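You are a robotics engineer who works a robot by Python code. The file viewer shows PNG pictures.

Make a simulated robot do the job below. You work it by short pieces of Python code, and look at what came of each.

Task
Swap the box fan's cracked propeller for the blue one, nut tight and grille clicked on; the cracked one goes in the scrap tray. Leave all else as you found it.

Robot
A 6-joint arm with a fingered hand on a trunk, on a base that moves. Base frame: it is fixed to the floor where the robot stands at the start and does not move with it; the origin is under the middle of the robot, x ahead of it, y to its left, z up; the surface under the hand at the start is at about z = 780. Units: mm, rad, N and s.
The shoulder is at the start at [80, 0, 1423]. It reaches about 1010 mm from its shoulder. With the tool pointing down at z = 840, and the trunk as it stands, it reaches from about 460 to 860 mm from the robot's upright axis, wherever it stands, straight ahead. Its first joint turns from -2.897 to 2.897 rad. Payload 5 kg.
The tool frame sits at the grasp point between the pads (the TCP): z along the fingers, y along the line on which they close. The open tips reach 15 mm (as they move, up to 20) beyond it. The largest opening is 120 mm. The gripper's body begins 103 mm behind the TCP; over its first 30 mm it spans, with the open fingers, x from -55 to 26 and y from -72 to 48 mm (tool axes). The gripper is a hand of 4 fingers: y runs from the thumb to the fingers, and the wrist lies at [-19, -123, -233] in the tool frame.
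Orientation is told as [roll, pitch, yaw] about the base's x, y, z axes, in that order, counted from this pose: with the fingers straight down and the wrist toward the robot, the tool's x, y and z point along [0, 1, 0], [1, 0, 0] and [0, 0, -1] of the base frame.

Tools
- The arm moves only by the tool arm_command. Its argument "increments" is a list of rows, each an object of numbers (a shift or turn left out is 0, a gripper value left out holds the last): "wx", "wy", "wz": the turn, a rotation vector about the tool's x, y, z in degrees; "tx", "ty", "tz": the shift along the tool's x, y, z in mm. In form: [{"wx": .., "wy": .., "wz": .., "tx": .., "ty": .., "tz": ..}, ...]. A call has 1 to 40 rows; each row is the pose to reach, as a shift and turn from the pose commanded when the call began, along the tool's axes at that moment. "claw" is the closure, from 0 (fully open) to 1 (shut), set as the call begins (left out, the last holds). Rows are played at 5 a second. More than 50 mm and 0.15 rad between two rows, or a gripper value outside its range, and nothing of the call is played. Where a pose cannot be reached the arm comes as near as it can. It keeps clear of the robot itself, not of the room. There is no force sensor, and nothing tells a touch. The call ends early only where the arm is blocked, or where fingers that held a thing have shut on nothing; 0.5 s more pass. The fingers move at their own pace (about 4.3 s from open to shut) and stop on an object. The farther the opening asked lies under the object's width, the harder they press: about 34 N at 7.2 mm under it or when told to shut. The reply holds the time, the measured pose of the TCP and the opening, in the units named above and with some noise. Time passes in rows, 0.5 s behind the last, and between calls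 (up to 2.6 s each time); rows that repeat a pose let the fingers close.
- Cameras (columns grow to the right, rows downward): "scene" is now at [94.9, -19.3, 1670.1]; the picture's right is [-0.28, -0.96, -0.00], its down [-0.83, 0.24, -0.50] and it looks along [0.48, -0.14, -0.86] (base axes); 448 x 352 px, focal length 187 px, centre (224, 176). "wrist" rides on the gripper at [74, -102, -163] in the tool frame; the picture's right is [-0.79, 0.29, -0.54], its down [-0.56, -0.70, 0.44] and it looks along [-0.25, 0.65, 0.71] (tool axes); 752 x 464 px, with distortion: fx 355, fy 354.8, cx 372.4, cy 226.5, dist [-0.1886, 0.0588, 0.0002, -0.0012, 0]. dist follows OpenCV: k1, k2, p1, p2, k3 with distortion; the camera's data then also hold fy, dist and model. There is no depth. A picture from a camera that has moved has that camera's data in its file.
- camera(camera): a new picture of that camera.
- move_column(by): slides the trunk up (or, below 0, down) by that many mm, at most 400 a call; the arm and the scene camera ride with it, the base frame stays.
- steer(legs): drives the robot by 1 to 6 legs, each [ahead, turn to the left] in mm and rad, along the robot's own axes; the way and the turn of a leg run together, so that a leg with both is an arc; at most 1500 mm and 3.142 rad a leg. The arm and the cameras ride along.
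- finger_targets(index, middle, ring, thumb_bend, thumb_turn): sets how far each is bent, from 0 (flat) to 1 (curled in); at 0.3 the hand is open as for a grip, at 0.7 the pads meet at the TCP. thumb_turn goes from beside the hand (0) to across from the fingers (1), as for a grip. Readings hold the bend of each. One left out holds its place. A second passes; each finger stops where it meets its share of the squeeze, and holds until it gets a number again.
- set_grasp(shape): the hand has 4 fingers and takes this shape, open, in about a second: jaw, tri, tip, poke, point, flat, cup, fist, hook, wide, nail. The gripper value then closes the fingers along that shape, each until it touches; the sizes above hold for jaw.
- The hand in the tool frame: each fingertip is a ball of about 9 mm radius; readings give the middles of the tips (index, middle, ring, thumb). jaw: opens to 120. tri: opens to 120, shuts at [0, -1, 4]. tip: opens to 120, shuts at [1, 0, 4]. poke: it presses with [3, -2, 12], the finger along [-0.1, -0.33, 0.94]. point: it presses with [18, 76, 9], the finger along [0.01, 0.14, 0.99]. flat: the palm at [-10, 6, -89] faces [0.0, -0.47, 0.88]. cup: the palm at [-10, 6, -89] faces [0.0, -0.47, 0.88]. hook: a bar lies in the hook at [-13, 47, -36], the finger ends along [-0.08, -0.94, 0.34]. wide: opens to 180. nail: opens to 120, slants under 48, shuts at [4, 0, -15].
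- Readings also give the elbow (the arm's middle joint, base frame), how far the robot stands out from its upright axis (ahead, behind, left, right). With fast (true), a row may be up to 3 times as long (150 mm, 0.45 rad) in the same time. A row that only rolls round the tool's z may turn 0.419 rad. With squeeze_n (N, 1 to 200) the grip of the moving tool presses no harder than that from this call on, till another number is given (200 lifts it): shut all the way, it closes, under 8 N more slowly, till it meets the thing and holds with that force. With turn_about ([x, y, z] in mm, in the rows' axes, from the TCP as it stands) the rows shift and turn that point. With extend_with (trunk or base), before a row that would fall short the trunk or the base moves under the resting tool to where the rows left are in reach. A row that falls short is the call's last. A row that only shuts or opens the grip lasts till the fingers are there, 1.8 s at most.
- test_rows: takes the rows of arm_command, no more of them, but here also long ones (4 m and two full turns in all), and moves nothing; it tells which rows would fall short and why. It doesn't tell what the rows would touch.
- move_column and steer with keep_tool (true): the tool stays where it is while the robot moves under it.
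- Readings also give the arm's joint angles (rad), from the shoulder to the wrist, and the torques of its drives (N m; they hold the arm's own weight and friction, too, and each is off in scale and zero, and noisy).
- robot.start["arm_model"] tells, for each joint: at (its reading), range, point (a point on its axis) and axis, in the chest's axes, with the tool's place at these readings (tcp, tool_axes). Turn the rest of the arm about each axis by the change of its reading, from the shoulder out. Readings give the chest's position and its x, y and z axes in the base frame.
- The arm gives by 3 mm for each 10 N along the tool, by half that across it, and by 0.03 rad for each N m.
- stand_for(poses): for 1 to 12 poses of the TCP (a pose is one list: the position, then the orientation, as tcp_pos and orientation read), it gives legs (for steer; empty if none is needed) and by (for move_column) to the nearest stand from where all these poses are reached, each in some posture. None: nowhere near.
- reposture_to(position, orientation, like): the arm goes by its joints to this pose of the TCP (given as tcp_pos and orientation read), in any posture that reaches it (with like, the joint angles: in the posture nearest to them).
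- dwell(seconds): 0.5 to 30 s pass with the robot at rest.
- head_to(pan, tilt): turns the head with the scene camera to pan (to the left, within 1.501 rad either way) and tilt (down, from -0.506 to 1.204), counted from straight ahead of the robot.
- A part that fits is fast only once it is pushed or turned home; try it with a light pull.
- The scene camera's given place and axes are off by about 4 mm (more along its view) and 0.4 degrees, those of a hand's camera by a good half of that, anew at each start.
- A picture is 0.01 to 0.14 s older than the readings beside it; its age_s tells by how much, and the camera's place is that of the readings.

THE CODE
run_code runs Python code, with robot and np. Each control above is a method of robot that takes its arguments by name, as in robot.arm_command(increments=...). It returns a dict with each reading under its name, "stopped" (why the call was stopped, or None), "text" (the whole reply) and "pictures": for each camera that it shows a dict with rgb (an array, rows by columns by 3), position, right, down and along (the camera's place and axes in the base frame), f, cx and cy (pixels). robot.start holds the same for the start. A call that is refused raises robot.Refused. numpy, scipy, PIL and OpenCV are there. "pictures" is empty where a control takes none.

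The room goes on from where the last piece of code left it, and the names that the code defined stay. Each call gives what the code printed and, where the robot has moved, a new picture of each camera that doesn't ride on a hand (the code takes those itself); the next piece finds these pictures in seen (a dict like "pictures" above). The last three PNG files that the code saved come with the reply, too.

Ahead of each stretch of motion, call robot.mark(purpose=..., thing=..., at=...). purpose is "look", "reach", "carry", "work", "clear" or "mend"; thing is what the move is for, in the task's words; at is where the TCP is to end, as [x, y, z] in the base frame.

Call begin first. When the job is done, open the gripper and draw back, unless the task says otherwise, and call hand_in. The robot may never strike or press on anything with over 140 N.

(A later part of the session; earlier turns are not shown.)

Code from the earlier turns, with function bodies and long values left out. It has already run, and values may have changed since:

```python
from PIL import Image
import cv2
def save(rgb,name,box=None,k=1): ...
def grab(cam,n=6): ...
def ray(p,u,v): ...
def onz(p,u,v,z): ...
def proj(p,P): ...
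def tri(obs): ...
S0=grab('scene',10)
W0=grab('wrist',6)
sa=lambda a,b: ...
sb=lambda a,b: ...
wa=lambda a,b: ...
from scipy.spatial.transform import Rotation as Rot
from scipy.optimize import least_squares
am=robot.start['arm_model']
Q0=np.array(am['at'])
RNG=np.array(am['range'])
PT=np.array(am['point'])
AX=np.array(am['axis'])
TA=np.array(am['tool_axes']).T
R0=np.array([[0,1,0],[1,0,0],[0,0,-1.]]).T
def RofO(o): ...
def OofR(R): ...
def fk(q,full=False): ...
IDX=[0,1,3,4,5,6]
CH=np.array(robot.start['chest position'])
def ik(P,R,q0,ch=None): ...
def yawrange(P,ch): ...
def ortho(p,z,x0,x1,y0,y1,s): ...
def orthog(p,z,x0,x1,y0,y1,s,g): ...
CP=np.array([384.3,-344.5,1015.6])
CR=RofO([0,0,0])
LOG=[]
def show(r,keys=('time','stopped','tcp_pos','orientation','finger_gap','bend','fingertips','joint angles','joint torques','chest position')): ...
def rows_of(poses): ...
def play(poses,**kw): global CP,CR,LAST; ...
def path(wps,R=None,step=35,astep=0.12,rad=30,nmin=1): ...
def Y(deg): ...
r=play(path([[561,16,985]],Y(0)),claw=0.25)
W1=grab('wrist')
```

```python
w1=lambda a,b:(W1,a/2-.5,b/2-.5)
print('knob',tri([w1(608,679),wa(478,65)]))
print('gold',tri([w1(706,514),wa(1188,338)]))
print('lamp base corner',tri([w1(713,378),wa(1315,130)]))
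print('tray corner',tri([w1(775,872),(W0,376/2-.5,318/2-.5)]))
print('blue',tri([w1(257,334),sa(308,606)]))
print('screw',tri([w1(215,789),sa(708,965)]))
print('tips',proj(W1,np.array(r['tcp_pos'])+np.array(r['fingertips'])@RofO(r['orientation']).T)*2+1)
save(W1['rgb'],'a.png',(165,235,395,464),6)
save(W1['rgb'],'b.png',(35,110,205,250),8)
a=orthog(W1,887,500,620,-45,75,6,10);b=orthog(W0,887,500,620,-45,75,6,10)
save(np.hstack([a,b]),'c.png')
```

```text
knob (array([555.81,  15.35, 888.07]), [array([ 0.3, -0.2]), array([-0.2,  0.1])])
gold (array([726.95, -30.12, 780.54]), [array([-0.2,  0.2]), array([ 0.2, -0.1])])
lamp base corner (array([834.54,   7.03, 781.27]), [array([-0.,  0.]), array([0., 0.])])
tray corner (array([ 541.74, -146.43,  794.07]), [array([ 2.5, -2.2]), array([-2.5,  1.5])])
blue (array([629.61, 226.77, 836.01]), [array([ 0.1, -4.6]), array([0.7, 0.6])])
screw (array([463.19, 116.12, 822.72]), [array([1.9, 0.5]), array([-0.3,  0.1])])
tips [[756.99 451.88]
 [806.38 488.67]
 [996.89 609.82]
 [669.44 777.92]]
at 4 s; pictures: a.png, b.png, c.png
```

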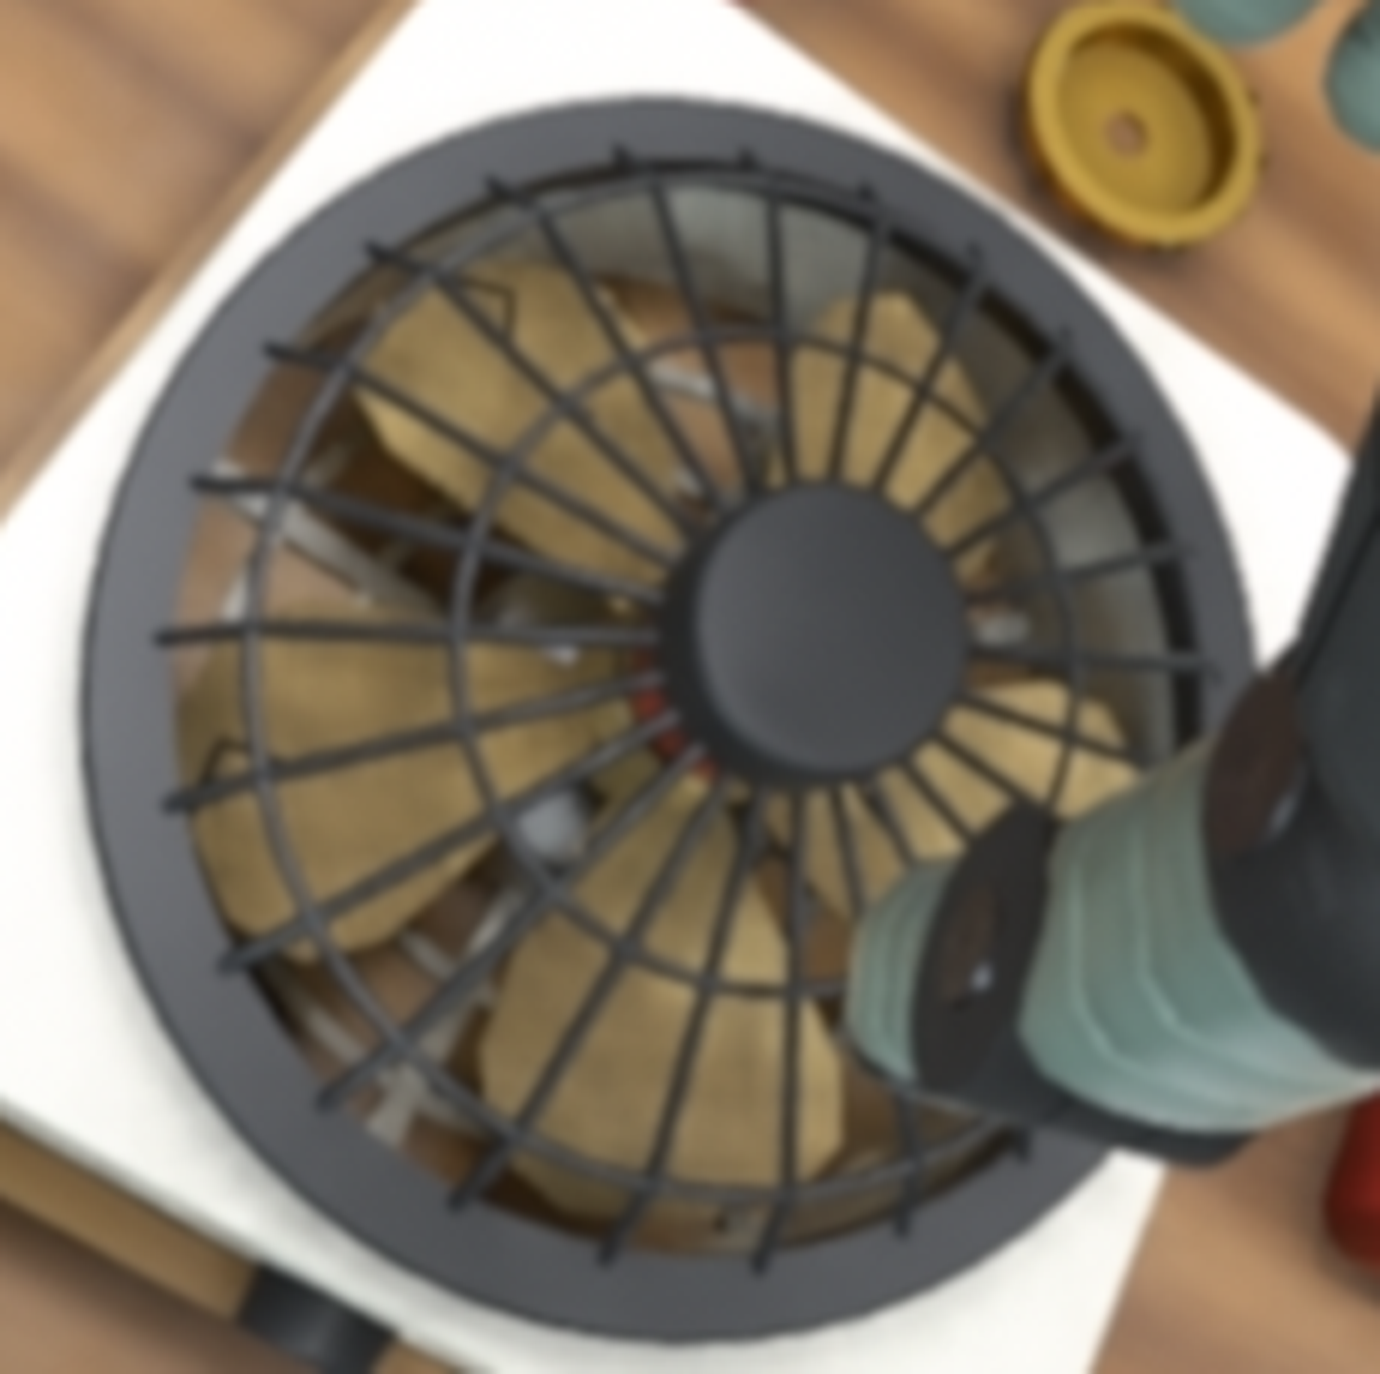

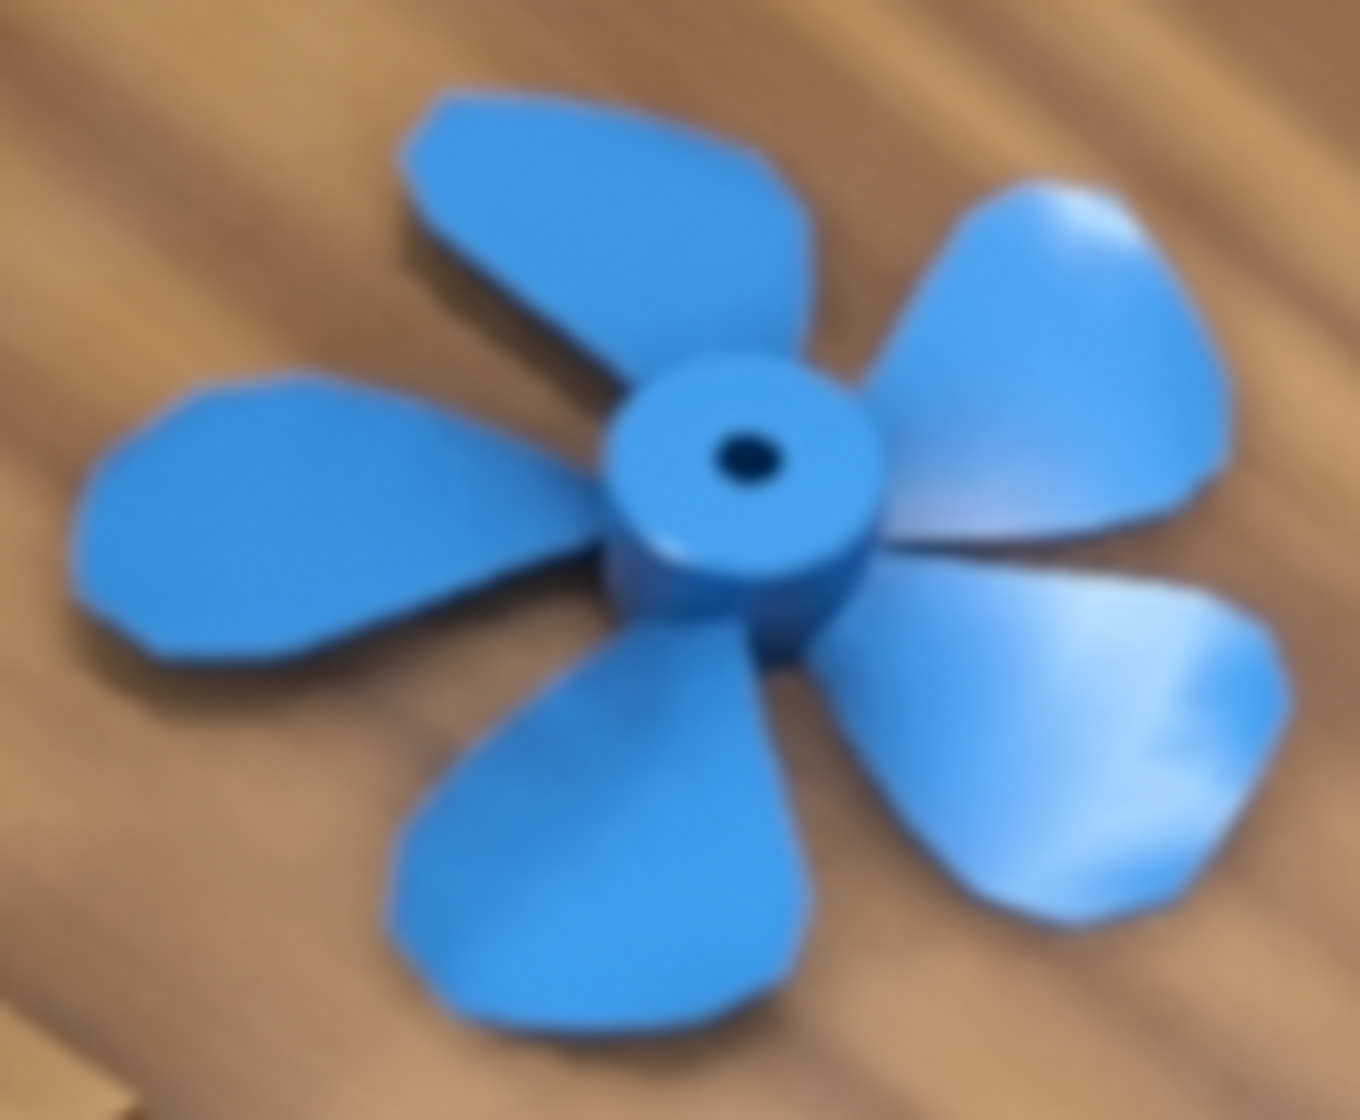

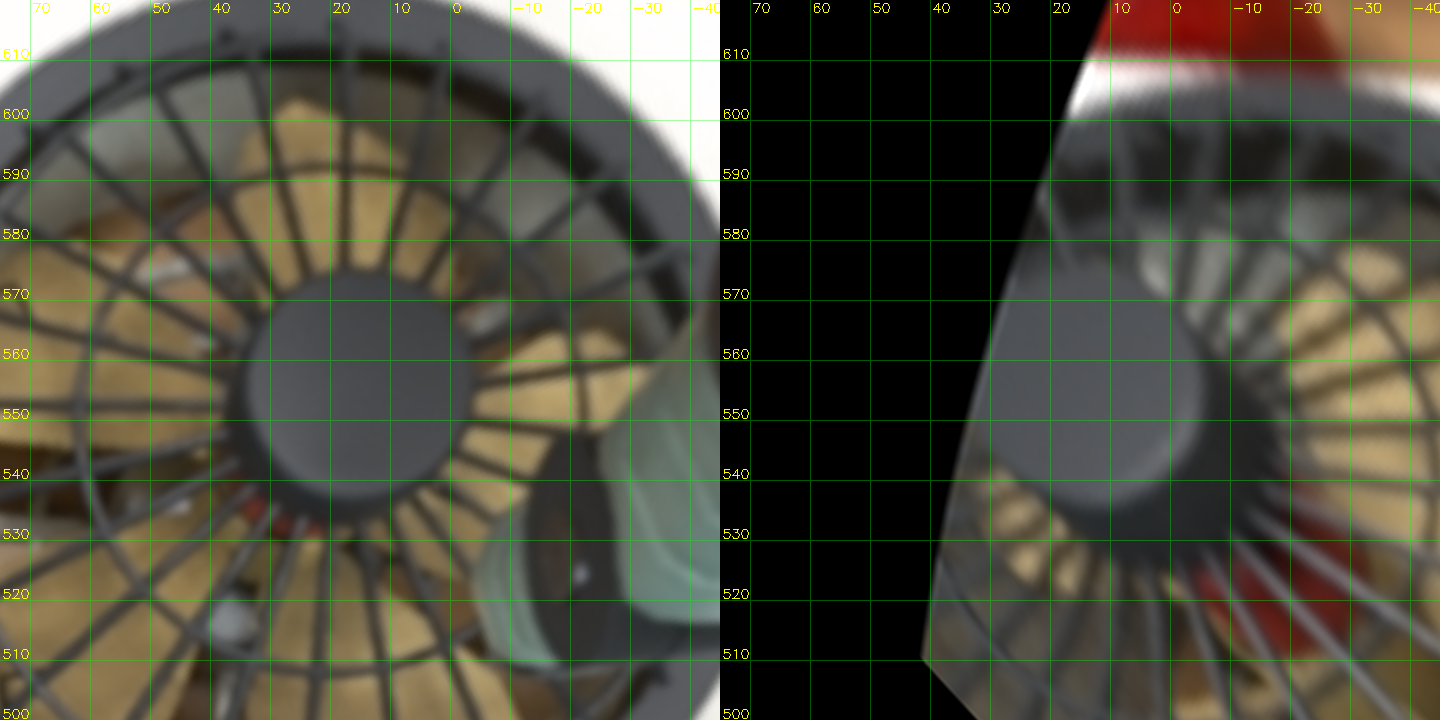

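```python
from scipy.ndimage import map_coordinates, gaussian_filter1d
def circ(c,rad,a): return np.c_[c[0]+rad*np.cos(a),c[1]+rad*np.sin(a),np.full(len(a),c[2])]
def edges(p,c,rad,angs,w=3,chan=None):
    a=np.radians(angs);uv=proj(p,circ(c,rad,a));t=proj(p,circ(c,rad,a+.01))-uv
    n=np.c_[t[:,1],-t[:,0]];n/=np.linalg.norm(n,axis=1)[:,None]
    out=[];s=np.arange(-w,w+.01,.1);im=p['rgb'].astype(float)
    for q,m in zip(uv,n):
        if not(w<q[0]<im.shape[1]-w and w<q[1]<im.shape[0]-w):continue
        xy=q+s[:,None]*m
        pr=np.array([map_coordinates(im[...,k],[xy[:,1],xy[:,0]],order=1) for k in range(3)])
        g=gaussian_filter1d(pr,6,axis=1,order=1,mode='nearest')
        g=np.linalg.norm(g,axis=0) if chan is None else np.abs(np.array(chan)@g)
        i=np.argmax(g)
        if 4<i<len(s)-5 and g[i]>.35: out.append(xy[i])
    return np.array(out)
def fitc(obs,c,rad,fixz=False,fixr=False,it=2,w=3,chan=None):
    x=np.r_[c,rad].astype(float);free=[0,1]+([] if fixz else [2])+([] if fixr else [3])
    for _ in range(it):
        E=[(p,edges(p,x[:3],x[3],an,w,chan)) for p,an in obs]
        D=[(p['position'],np.array([ray(p,*e) for e in ee])) for p,ee in E if len(ee)]
        def f(y):
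            z=x.copy();z[free]=y;o=[]
            for pos,d in D:
                P=pos+d*((z[2]-pos[2])/d[:,2])[:,None]
                o.append(np.linalg.norm(P[:,:2]-z[:2],axis=1)-z[3])
            return np.concatenate(o)
        s=least_squares(f,x[free],loss='cauchy',f_scale=.4);x[free]=s.x
    return x,np.median(np.abs(s.fun)).round(2),len(s.fun)
def over(p,circles,box,k,pts=()):
    im=np.array(Image.fromarray(p['rgb']).crop(box).resize(((box[2]-box[0])*k,(box[3]-box[1])*k),Image.BICUBIC))
    for c in circles:
        for u in (proj(p,circ(c[:3],c[3],np.radians(np.arange(0,360,6))))+.5-box[:2])*k: cv2.circle(im,(int(u[0]),int(u[1])),1,(0,255,0),-1)
    for P in pts:
        u=(proj(p,P)[0]+.5-box[:2])*k;cv2.circle(im,(int(u[0]),int(u[1])),3,(255,0,255),-1)
    return im
A=np.arange(0,360,4)
print('knob',fitc([(W1,np.arange(-140,45,3)),(W0,np.arange(-50,135,3))],[555.8,15.3,888],19.5))
for z in (850,855):print('rim',fitc([(W1,A),(W0,A)],[555.8,15.3,z],86,w=5,it=3))
print('blue',[fitc([(W1,A)],onz(W1,35+745/8-.5,110+462/8-.5,z),18.5,fixz=True) for z in (800,805,810)])
# spoke bends
cs=[[555.8,15.3,888,19.5],[555.8,15.3,876,19.5],[555.8,15.3,870,44.5],[555.8,15.3,864,68],[555.8,15.3,852,86]]
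save(over(W0,cs,(0,0,220,140),7),'a.png');save(over(W1,cs,(165,235,395,464),6),'b.png')
```

```text
knob (array([556.38,  14.89, 886.5 ,  19.82]), np.float64(0.34), 88)
rim (array([557.14,  14.51, 850.29,  89.77]), np.float64(0.17), 134)
rim (array([557.13,  14.5 , 850.29,  89.77]), np.float64(0.17), 134)
blue [(array([643.93, 238.12, 800.  ,  16.9 ]), np.float64(0.21), 90), (array([641.25, 236.  , 805.  ,  16.67]), np.float64(0.23), 90), (array([638.55, 233.89, 810.  ,  16.41]), np.float64(0.2), 90)]
at 4 s; pictures: a.png, b.png
```

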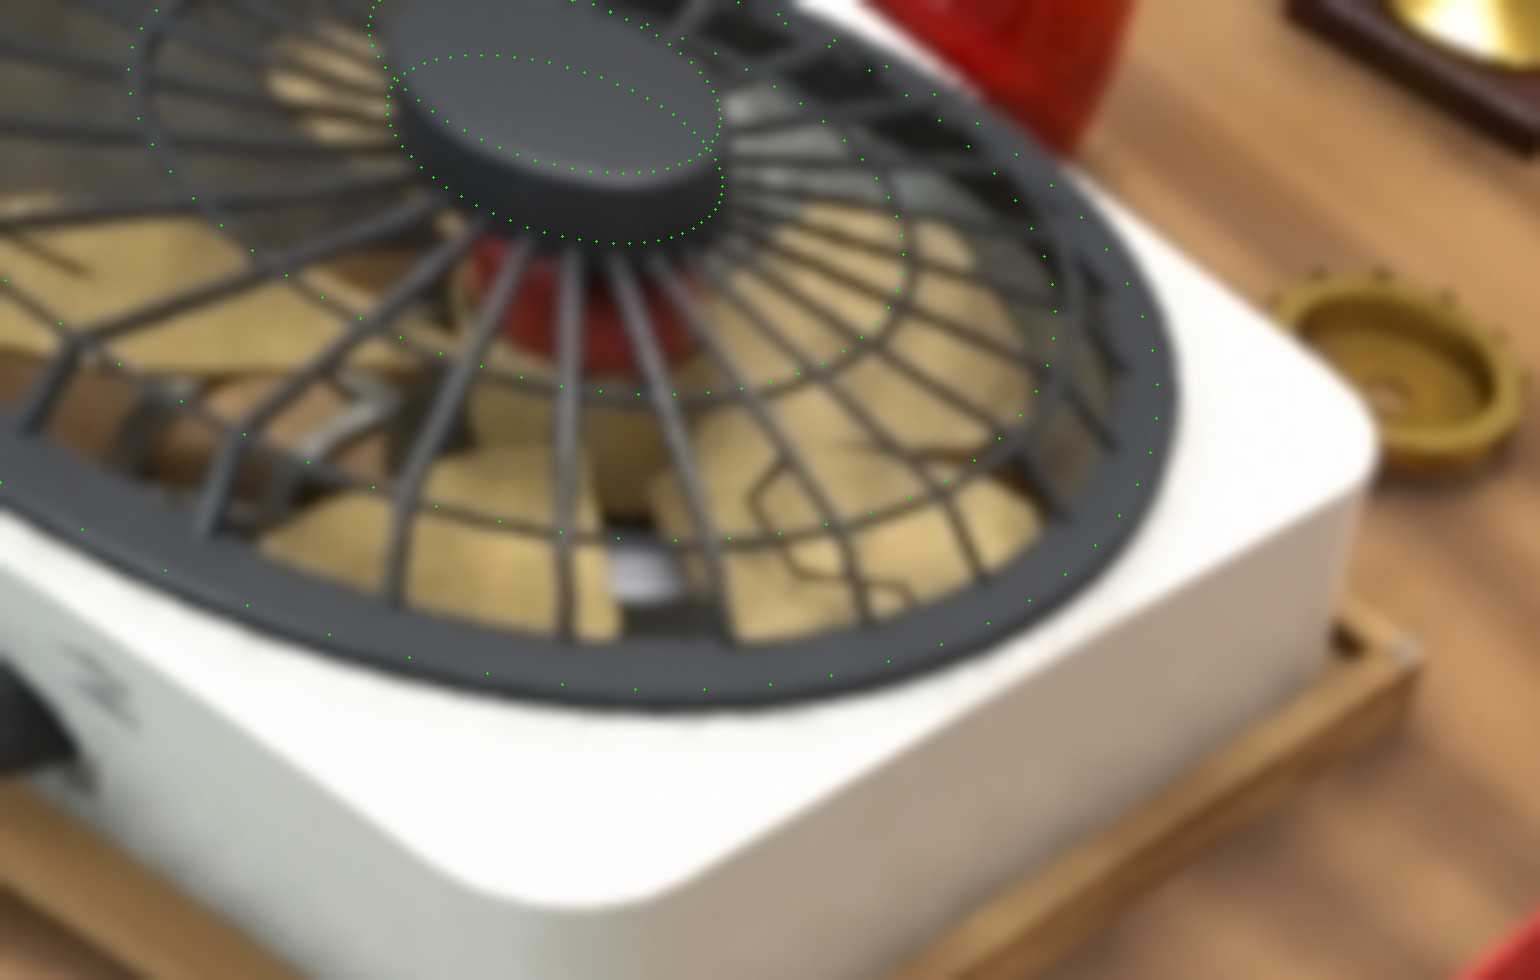

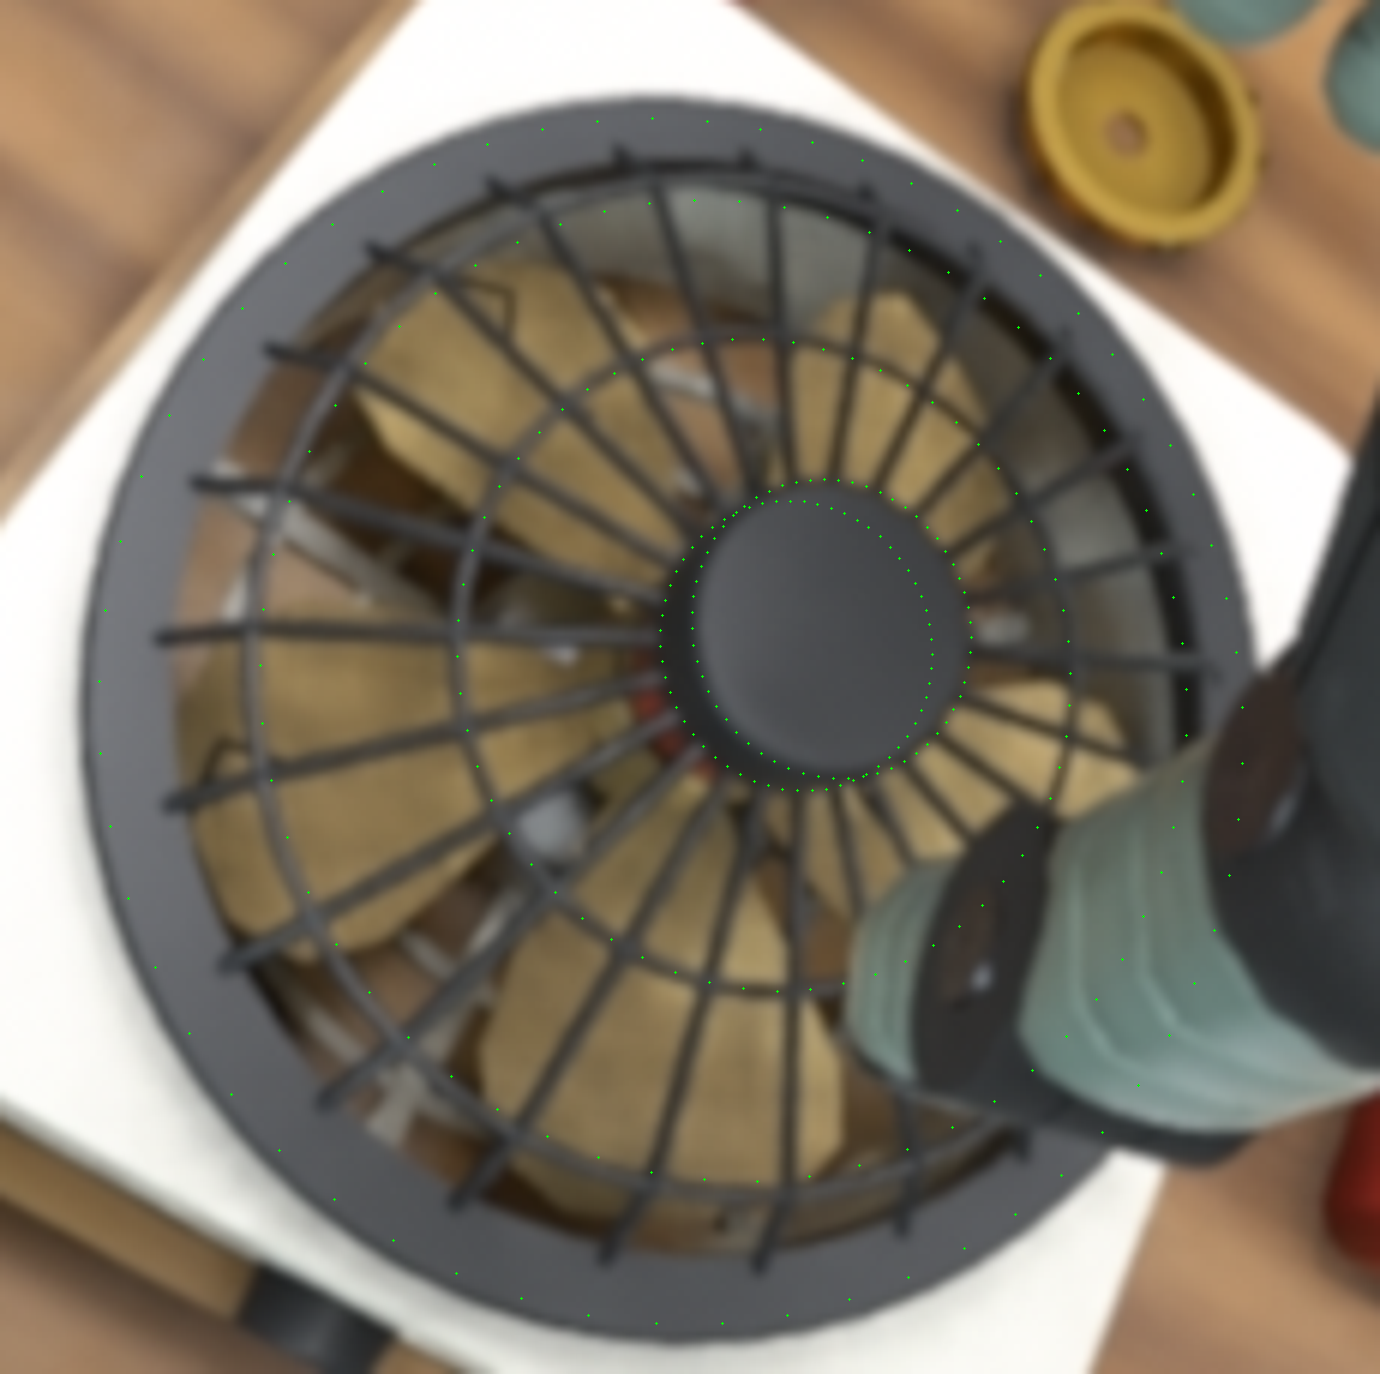

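```python
robot.mark(purpose='reach',thing='grille',at=[557,14.3,887.5])
r=play(path([[557,14,930],[557,14,887.5]],Y(0),step=18),claw=0.5);show(r)
W2=grab('wrist');save(W2['rgb'],'w.png',None,2)
cs=[[556.4,14.9,886.5,19.8],[557.1,14.5,850.3,89.8]]
def tips(r): return np.array(r['tcp_pos'])+np.array(r['fingertips'])@RofO(r['orientation']).T
save(over(W2,cs,(280,220,460,400),7,tips(r)),'a.png');print(tips(r))
```

```text
time : 5.8
stopped : None
tcp_pos : [557.6, 15.7, 887.9]
orientation : [0.0, -0.002, 0.001]
finger_gap : 59.7
bend : [0.5, 0.5, 0.95, 0.5, 1.0]
fingertips : [[10.8, 39.1, 4.7], [-11.1, 39.2, 3.8], [-32.7, -8.5, -65.3], [-0.9, -39.9, 3.7]]
joint angles : [0.012, -0.023, 0.0, 2.025, 0.007, -1.353, -0.01]
joint torques : [0.4, 9.59, -0.41, 8.23, 0.18, 0.93, 0.02]
chest position : [-1.5, -1.0, 1424.0]
[[596.7   26.54 883.28]
 [596.82   4.64 884.18]
 [549.   -17.01 953.18]
 [517.71  14.76 884.12]]
at 6 s; pictures: scene, w.png, a.png
```

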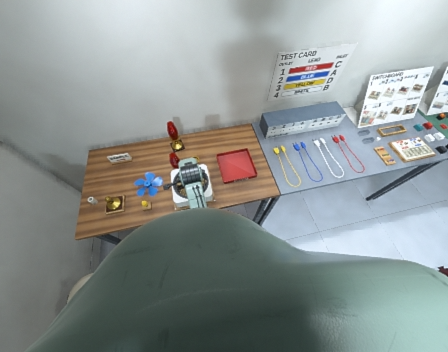

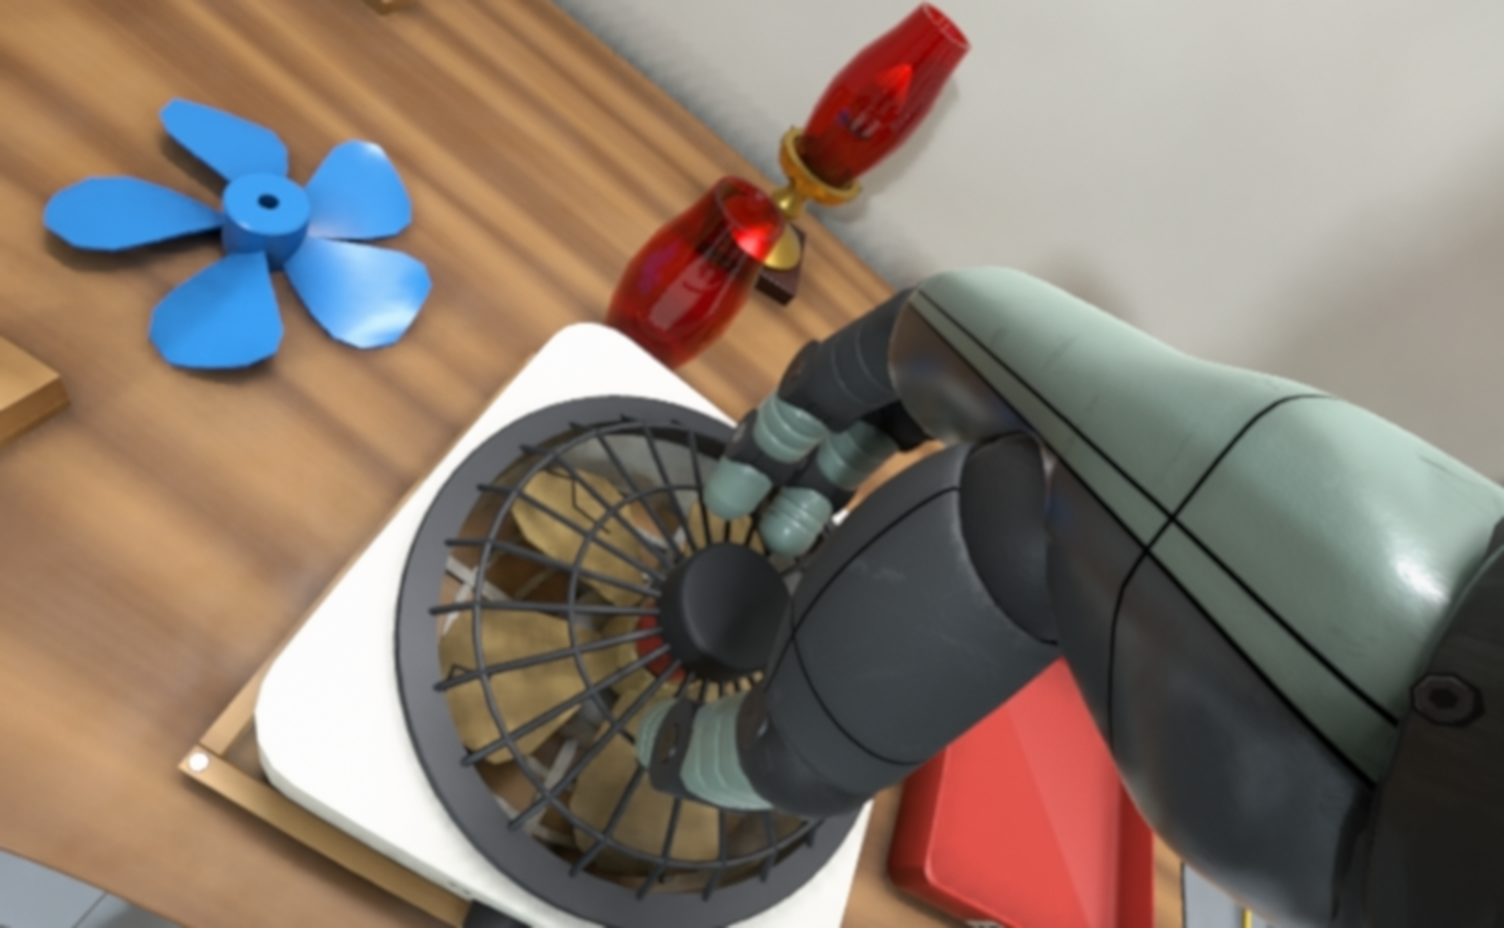

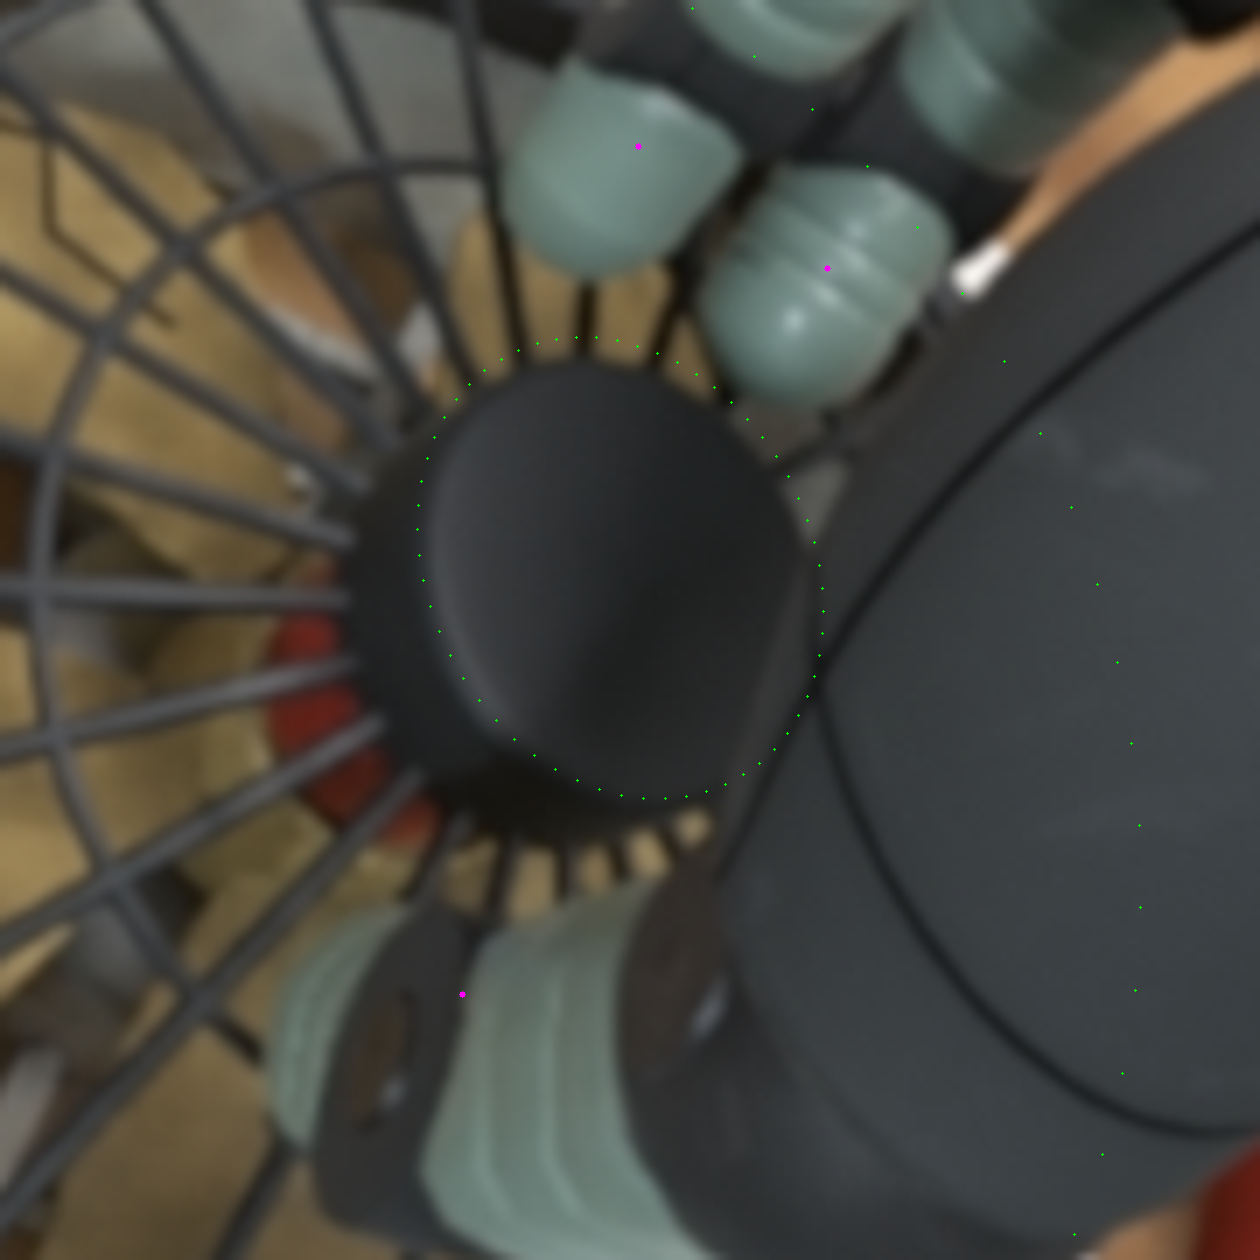

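```python
print('knob',fitc([(W1,np.arange(-140,45,3)),(W2,np.arange(-60,45,3)),(W0,np.arange(-50,135,3))],[555.8,15.3,886.5],19))
print('rim',fitc([(W1,A),(W0,A),(W2,np.arange(-20,230,3))],[557,14.5,850],89.8,w=4,it=3))
print('rim12',fitc([(W1,A),(W2,np.arange(-20,230,3))],[557,14.5,850],89.8,w=4,it=3))
print('rim2',fitc([(W2,np.arange(-20,230,3))],[557,14.5,850],89.8,w=4,it=3,fixr=True))
print('ring',fitc([(W1,A),(W0,A),(W2,np.arange(-20,230,3))],[557,14.5,869],44.5,w=3,it=3))
print('blue',fitc([(W1,A),(W2,A)],[641,236,805],16.7))
print('bluehole',tri([w1(257,334),(W2,268/2-.5,202/2-.5)]))
print('screw',tri([w1(215,789),(W2,199/2-.5,762/2-.5)]))
print('chimney top',tri([w1(647,335),(W2,750/2-.5,215/2-.5)]))
print('lamp top',tri([w1(835,150),(W2,945/2-.5,28/2-.5)]))
def jac(q):
    J=np.zeros((6,7));p0,r0=fk(q)
    for i in IDX:
        d=np.array(q,float);d[i]+=1e-5;p,r_=fk(d)
        J[:3,i]=(p-p0)/1e-5/1000;J[3:,i]=Rot.from_matrix(r_@r0.T).as_rotvec()/1e-5
    return J
print(jac(r['joint angles']))
print(robot.camera(camera='wrist').keys())
```

```text
knob (array([556.64,  14.83, 884.64,  20.18]), np.float64(0.62), 124)
rim (array([556.9 ,  14.38, 850.38,  89.68]), np.float64(0.38), 206)
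rim12 (array([558.18,  13.54, 847.27,  90.72]), np.float64(0.23), 157)
rim2 (array([556.26,  13.67, 850.75,  89.8 ]), np.float64(0.16), 73)
ring (array([555.99,  14.62, 869.41,  44.03]), np.float64(0.86), 224)
blue (array([645.97, 239.61, 796.44,  17.23]), np.float64(0.25), 180)
bluehole (array([647.69, 240.89, 795.18]), [array([0.1, 0. ]), array([-0., -0.])])
screw (array([463.99, 122.34, 763.3 ]), [array([ 0., -0.]), array([-0.,  0.])])
chimney top (array([729.43,  70.48, 880.08]), [array([1.3, 1.1]), array([-1.4, -1.3])])
lamp top (array([871.47,  44.99, 962.43]), [array([0.5, 0.5]), array([-0.5, -0.6])])
[[ 0.02  0.53  0.    0.13 -0.01  0.23  0.02]
 [-0.48 -0.01  0.   -0.    0.26 -0.    0.04]
 [ 0.    0.48  0.    0.45  0.02  0.12  0.01]
 [-0.   -0.01  0.   -0.01  0.91 -0.01  0.6 ]
 [-0.   -1.    0.   -1.   -0.01 -1.   -0.  ]
 [-1.    0.    0.    0.    0.42 -0.01 -0.8 ]]
dict_keys(['stopped', 'text', 'taken', 'pictures'])
at 6 s; pictures: none, as the robot has not moved
```

```python
robot.mark(purpose='reach',thing='grille',at=[556.5,14,883.5])
P=np.array([556.3,13.3,883.5])
r=play([(P,Y(0))]*4,claw=1.0,squeeze_n=30);show(r);print(tips(r))
W3=grab('wrist')
cs=[[556.4,14.5,885,19.8],[557.1,14.5,850.3,89.8]]
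save(over(W3,cs,(280,220,460,400),7,tips(r)),'a.png')
```

```text
time : 7.0
stopped : None
tcp_pos : [560.4, 14.7, 890.2]
orientation : [0.001, -0.014, 0.0]
finger_gap : 49.6
bend : [0.54, 0.52, 0.95, 0.53, 1.0]
fingertips : [[11.5, 33.3, 4.2], [-10.9, 34.9, 5.9], [-32.7, -8.5, -65.3], [1.0, -38.0, 4.2]]
joint angles : [0.016, -0.024, 0.0, 2.023, 0.009, -1.339, -0.014]
joint torques : [0.61, 3.65, -0.4, 3.48, -0.09, -1.18, -0.16]
chest position : [-1.0, 0.7, 1423.2]
[[593.76  26.2  886.48]
 [595.38   3.81 884.78]
 [550.99 -18.07 955.34]
 [522.46  15.7  885.47]]
at 7 s; pictures: scene, a.png
```

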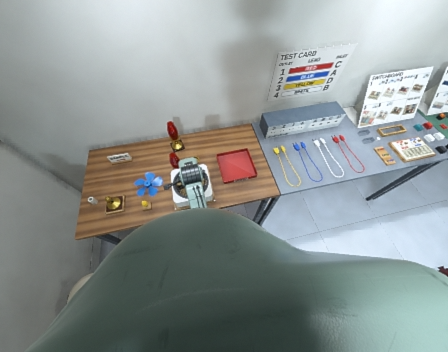

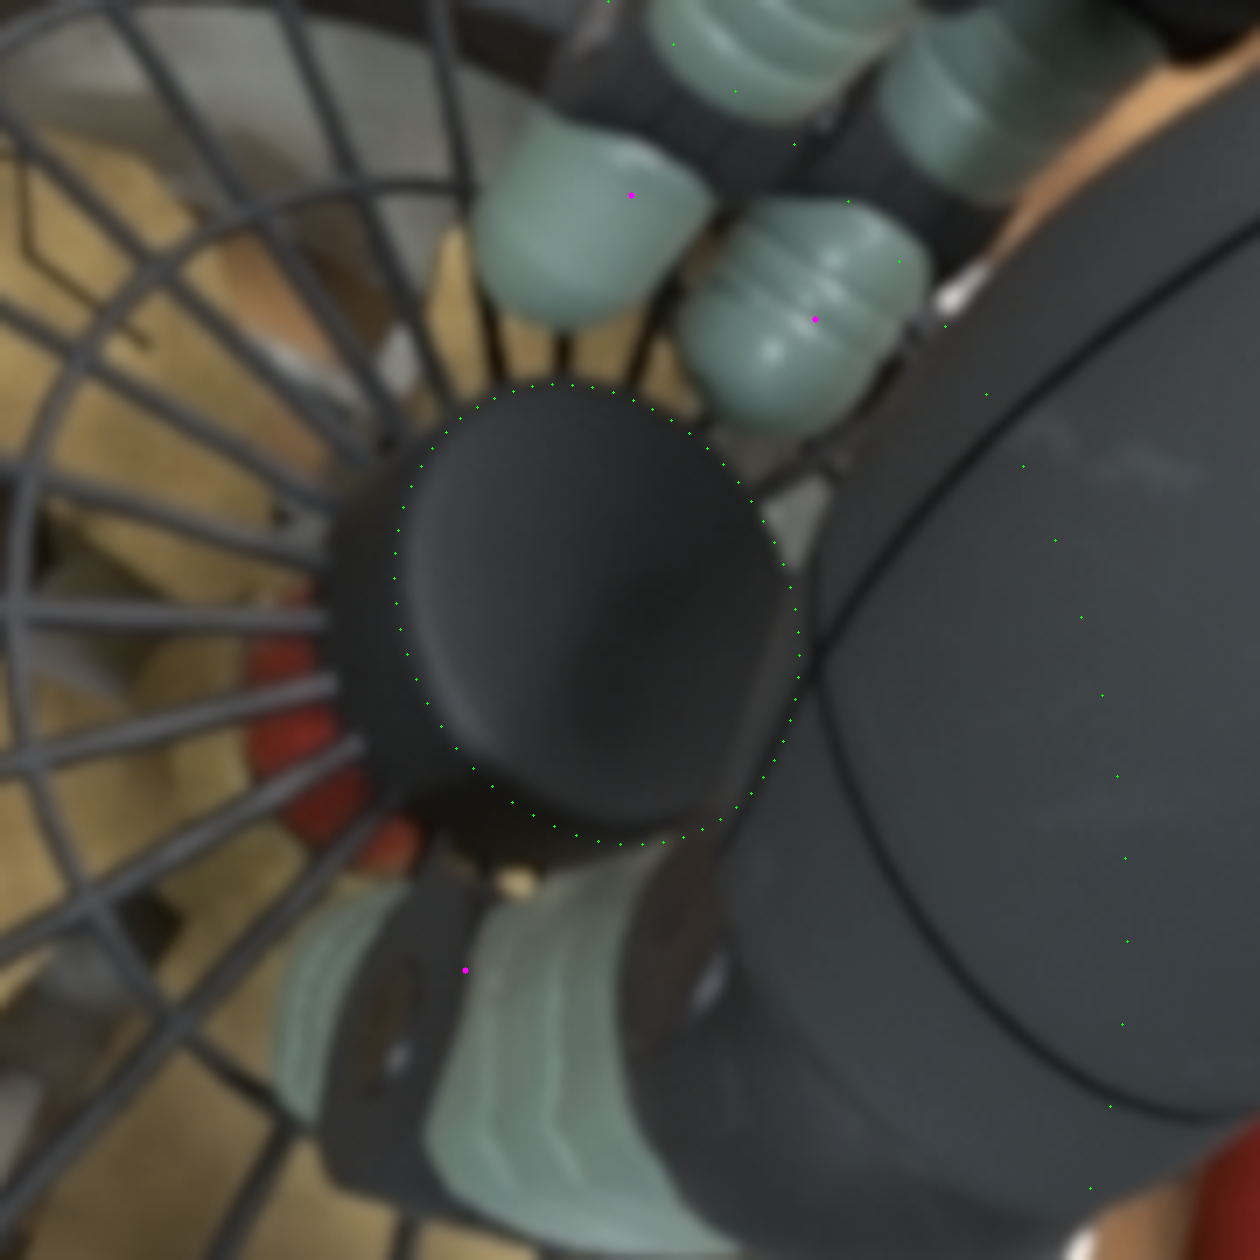

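```python
robot.mark(purpose='reach',thing='grille',at=[556.5,14,890])
P=np.array([556.3,13.3,890])
r=play([(P,Y(0))]*3,claw=1.0,squeeze_n=34);show(r);print(tips(r))
W3=grab('wrist')
save(over(W3,cs,(280,220,460,400),7,tips(r)),'a.png')
```

```text
time : 8.1
stopped : None
tcp_pos : [558.1, 14.9, 892.2]
orientation : [0.0, -0.006, -0.001]
finger_gap : 33.6
bend : [0.59, 0.57, 0.95, 0.6, 1.0]
fingertips : [[11.1, 26.8, 5.3], [-11.3, 28.5, 4.5], [-32.7, -8.5, -65.3], [-0.4, -25.8, 4.1]]
joint angles : [0.014, -0.023, 0.0, 2.03, 0.009, -1.356, -0.014]
joint torques : [-0.1, 9.73, -0.24, 7.61, 0.02, 0.63, 0.06]
chest position : [0.1, -0.2, 1423.4]
[[584.94  25.97 887.06]
 [586.62   3.57 887.87]
 [549.18 -17.79 957.45]
 [532.32  14.53 887.95]]
at 8 s; pictures: scene, a.png
```

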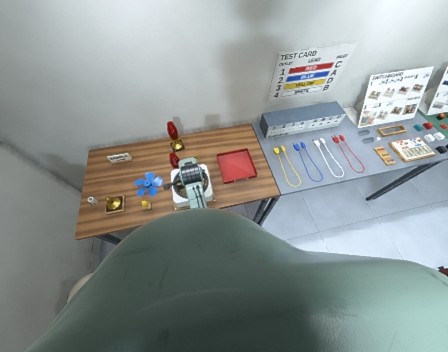

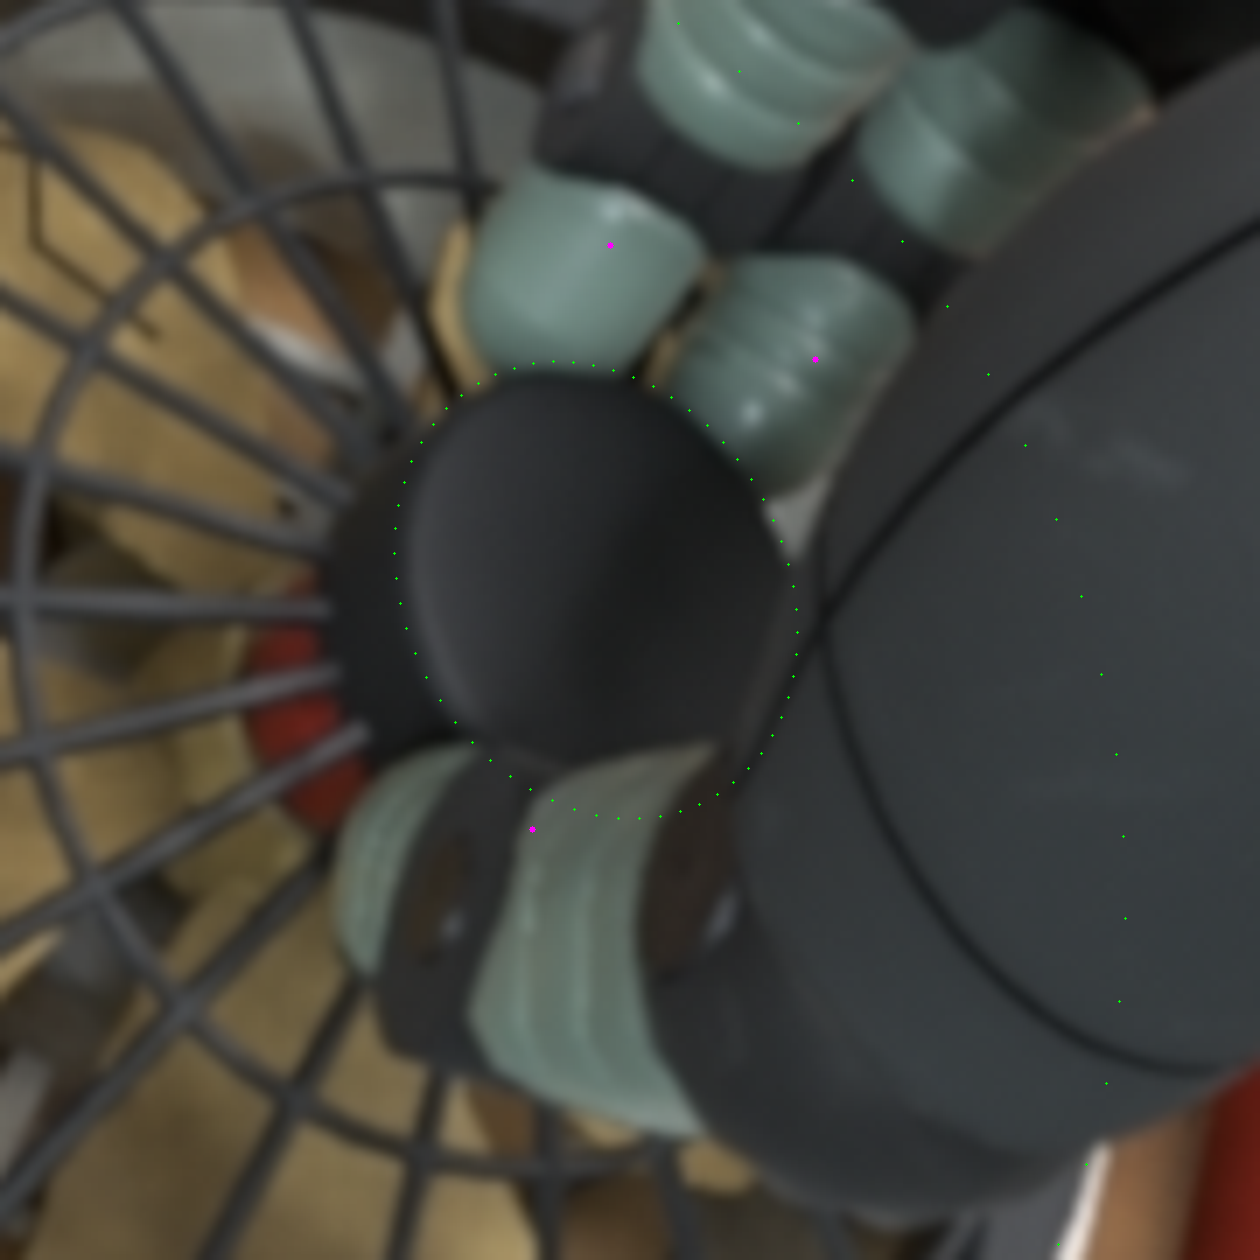

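```python
G_seat=dict(r)
robot.mark(purpose='work',thing='grille',at=[556.5,14,925])
r=play([(np.array([556.5,13.5,z]),Y(0)) for z in (892,895,898,901,904,908,913,919,925)]);show(r);print(tips(r))
W4=grab('wrist');save(W4['rgb'],'w.png',None,2)
```

```text
time : 10.2
stopped : None
tcp_pos : [556.1, 14.7, 924.1]
orientation : [0.001, 0.0, 0.001]
finger_gap : 28.2
bend : [0.61, 0.59, 1.0, 0.6, 1.0]
fingertips : [[10.7, 23.4, 5.1], [-12.0, 25.8, 4.9], [-33.2, -3.6, -78.3], [0.4, -24.2, 2.5]]
joint angles : [0.014, 0.007, 0.0, 2.101, 0.009, -1.463, -0.012]
joint torques : [0.29, 12.97, -0.58, 9.43, 0.21, 1.47, 0.04]
chest position : [0.5, -0.2, 1423.4]
[[ 579.49   25.43  919.01]
 [ 581.91    2.73  919.19]
 [ 552.53  -18.58 1002.37]
 [ 531.9    15.08  921.6 ]]
at 10 s; pictures: scene, w.png
```

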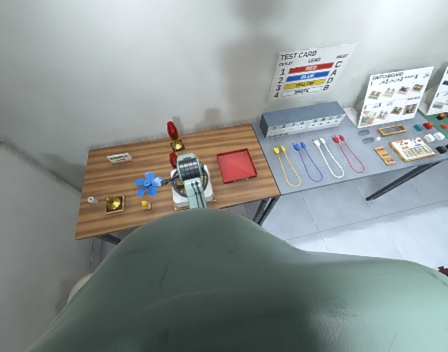

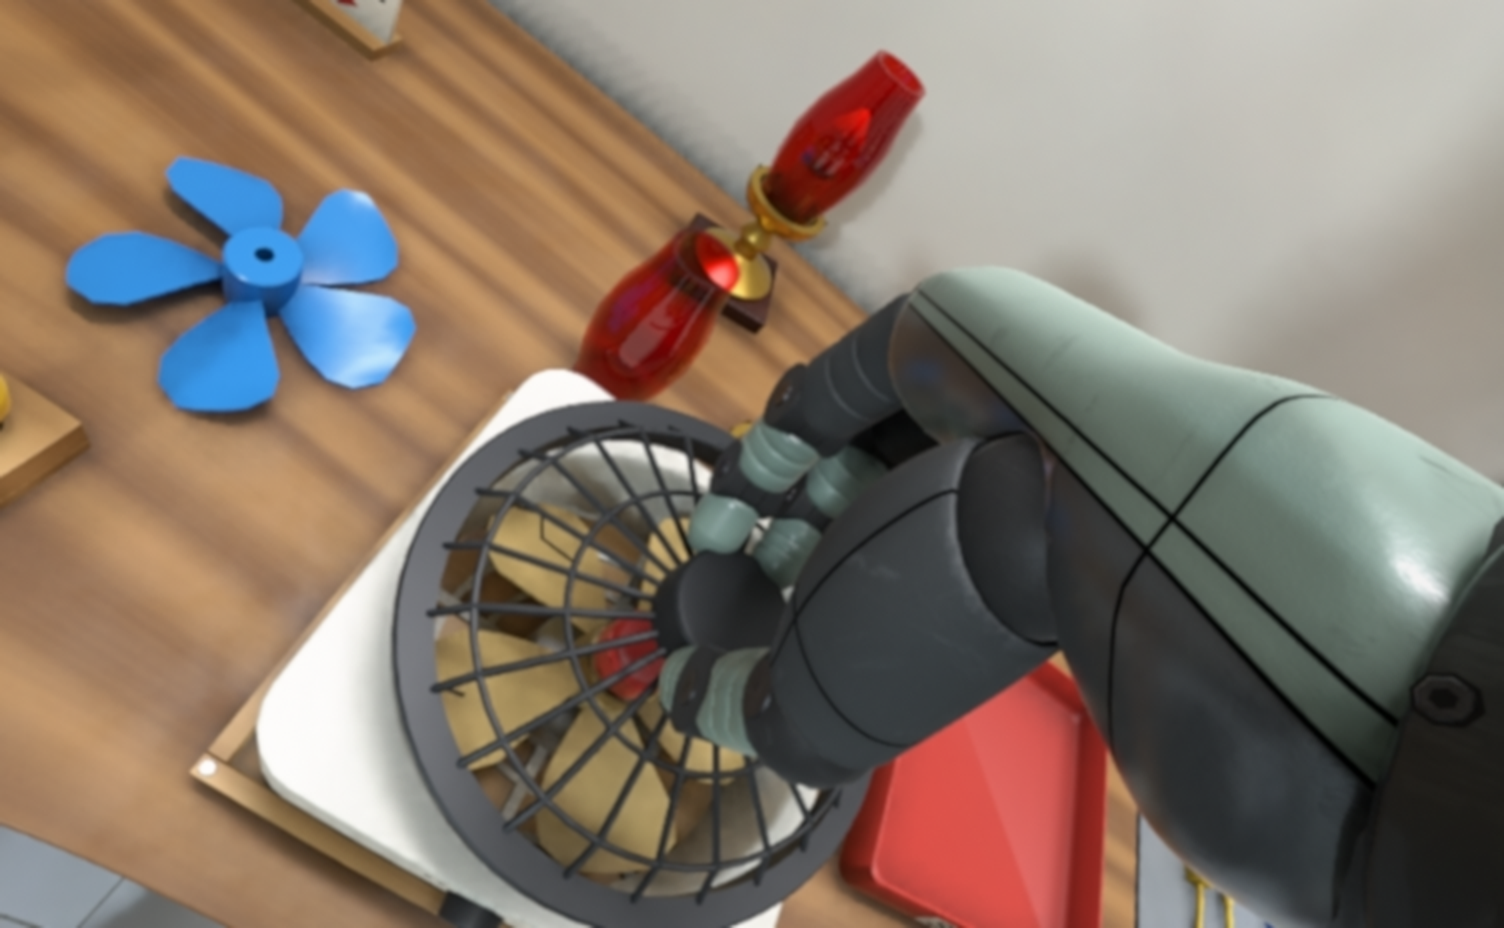

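```python
def circ3(c,n,rad,a):
    n=np.array(n,float);n/=np.linalg.norm(n);e1=np.array([1,0,0.])-n*n[0];e1/=np.linalg.norm(e1);e2=np.cross(n,e1)
    return np.array(c)+rad*(np.cos(a)[:,None]*e1+np.sin(a)[:,None]*e2)
print('rim',fitc([(W4,np.arange(10,200,3))],[556,14.5,884],89.8,w=5,it=3,fixr=True)))
print('rim seated',fitc([(W3,np.arange(10,200,3))],[556,14.5,850],89.8,w=5,it=3,fixr=True)))
save(orthog(W0,778,400,1000,-480,150,2,50),'a.png')
save(orthog(S0,778,400,1000,-480,150,2,50),'b.png')
save(W4['rgb'],'c.png',(280,220,460,400),7)
ps=path([[556.5,13.5,945],[690,-120,935],[838,-125,880],[838,-125,822]],Y(-9),step=25,rad=60)
print(robot.test_rows(increments=rows_of(ps))['text'])
print(ik(np.array([838,-125,822.]),Y(-9),[0,0,0,1.9,0,-1.2,0]))
```

```text
Traceback (most recent call last):
  File "code14", line 5
    print('rim',fitc([(W4,np.arange(10,200,3))],[556,14.5,884],89.8,w=5,it=3,fixr=True)))
                                                                                        ^
SyntaxError: unmatched ')'
at 10 s; pictures: none, as the robot has not moved
```

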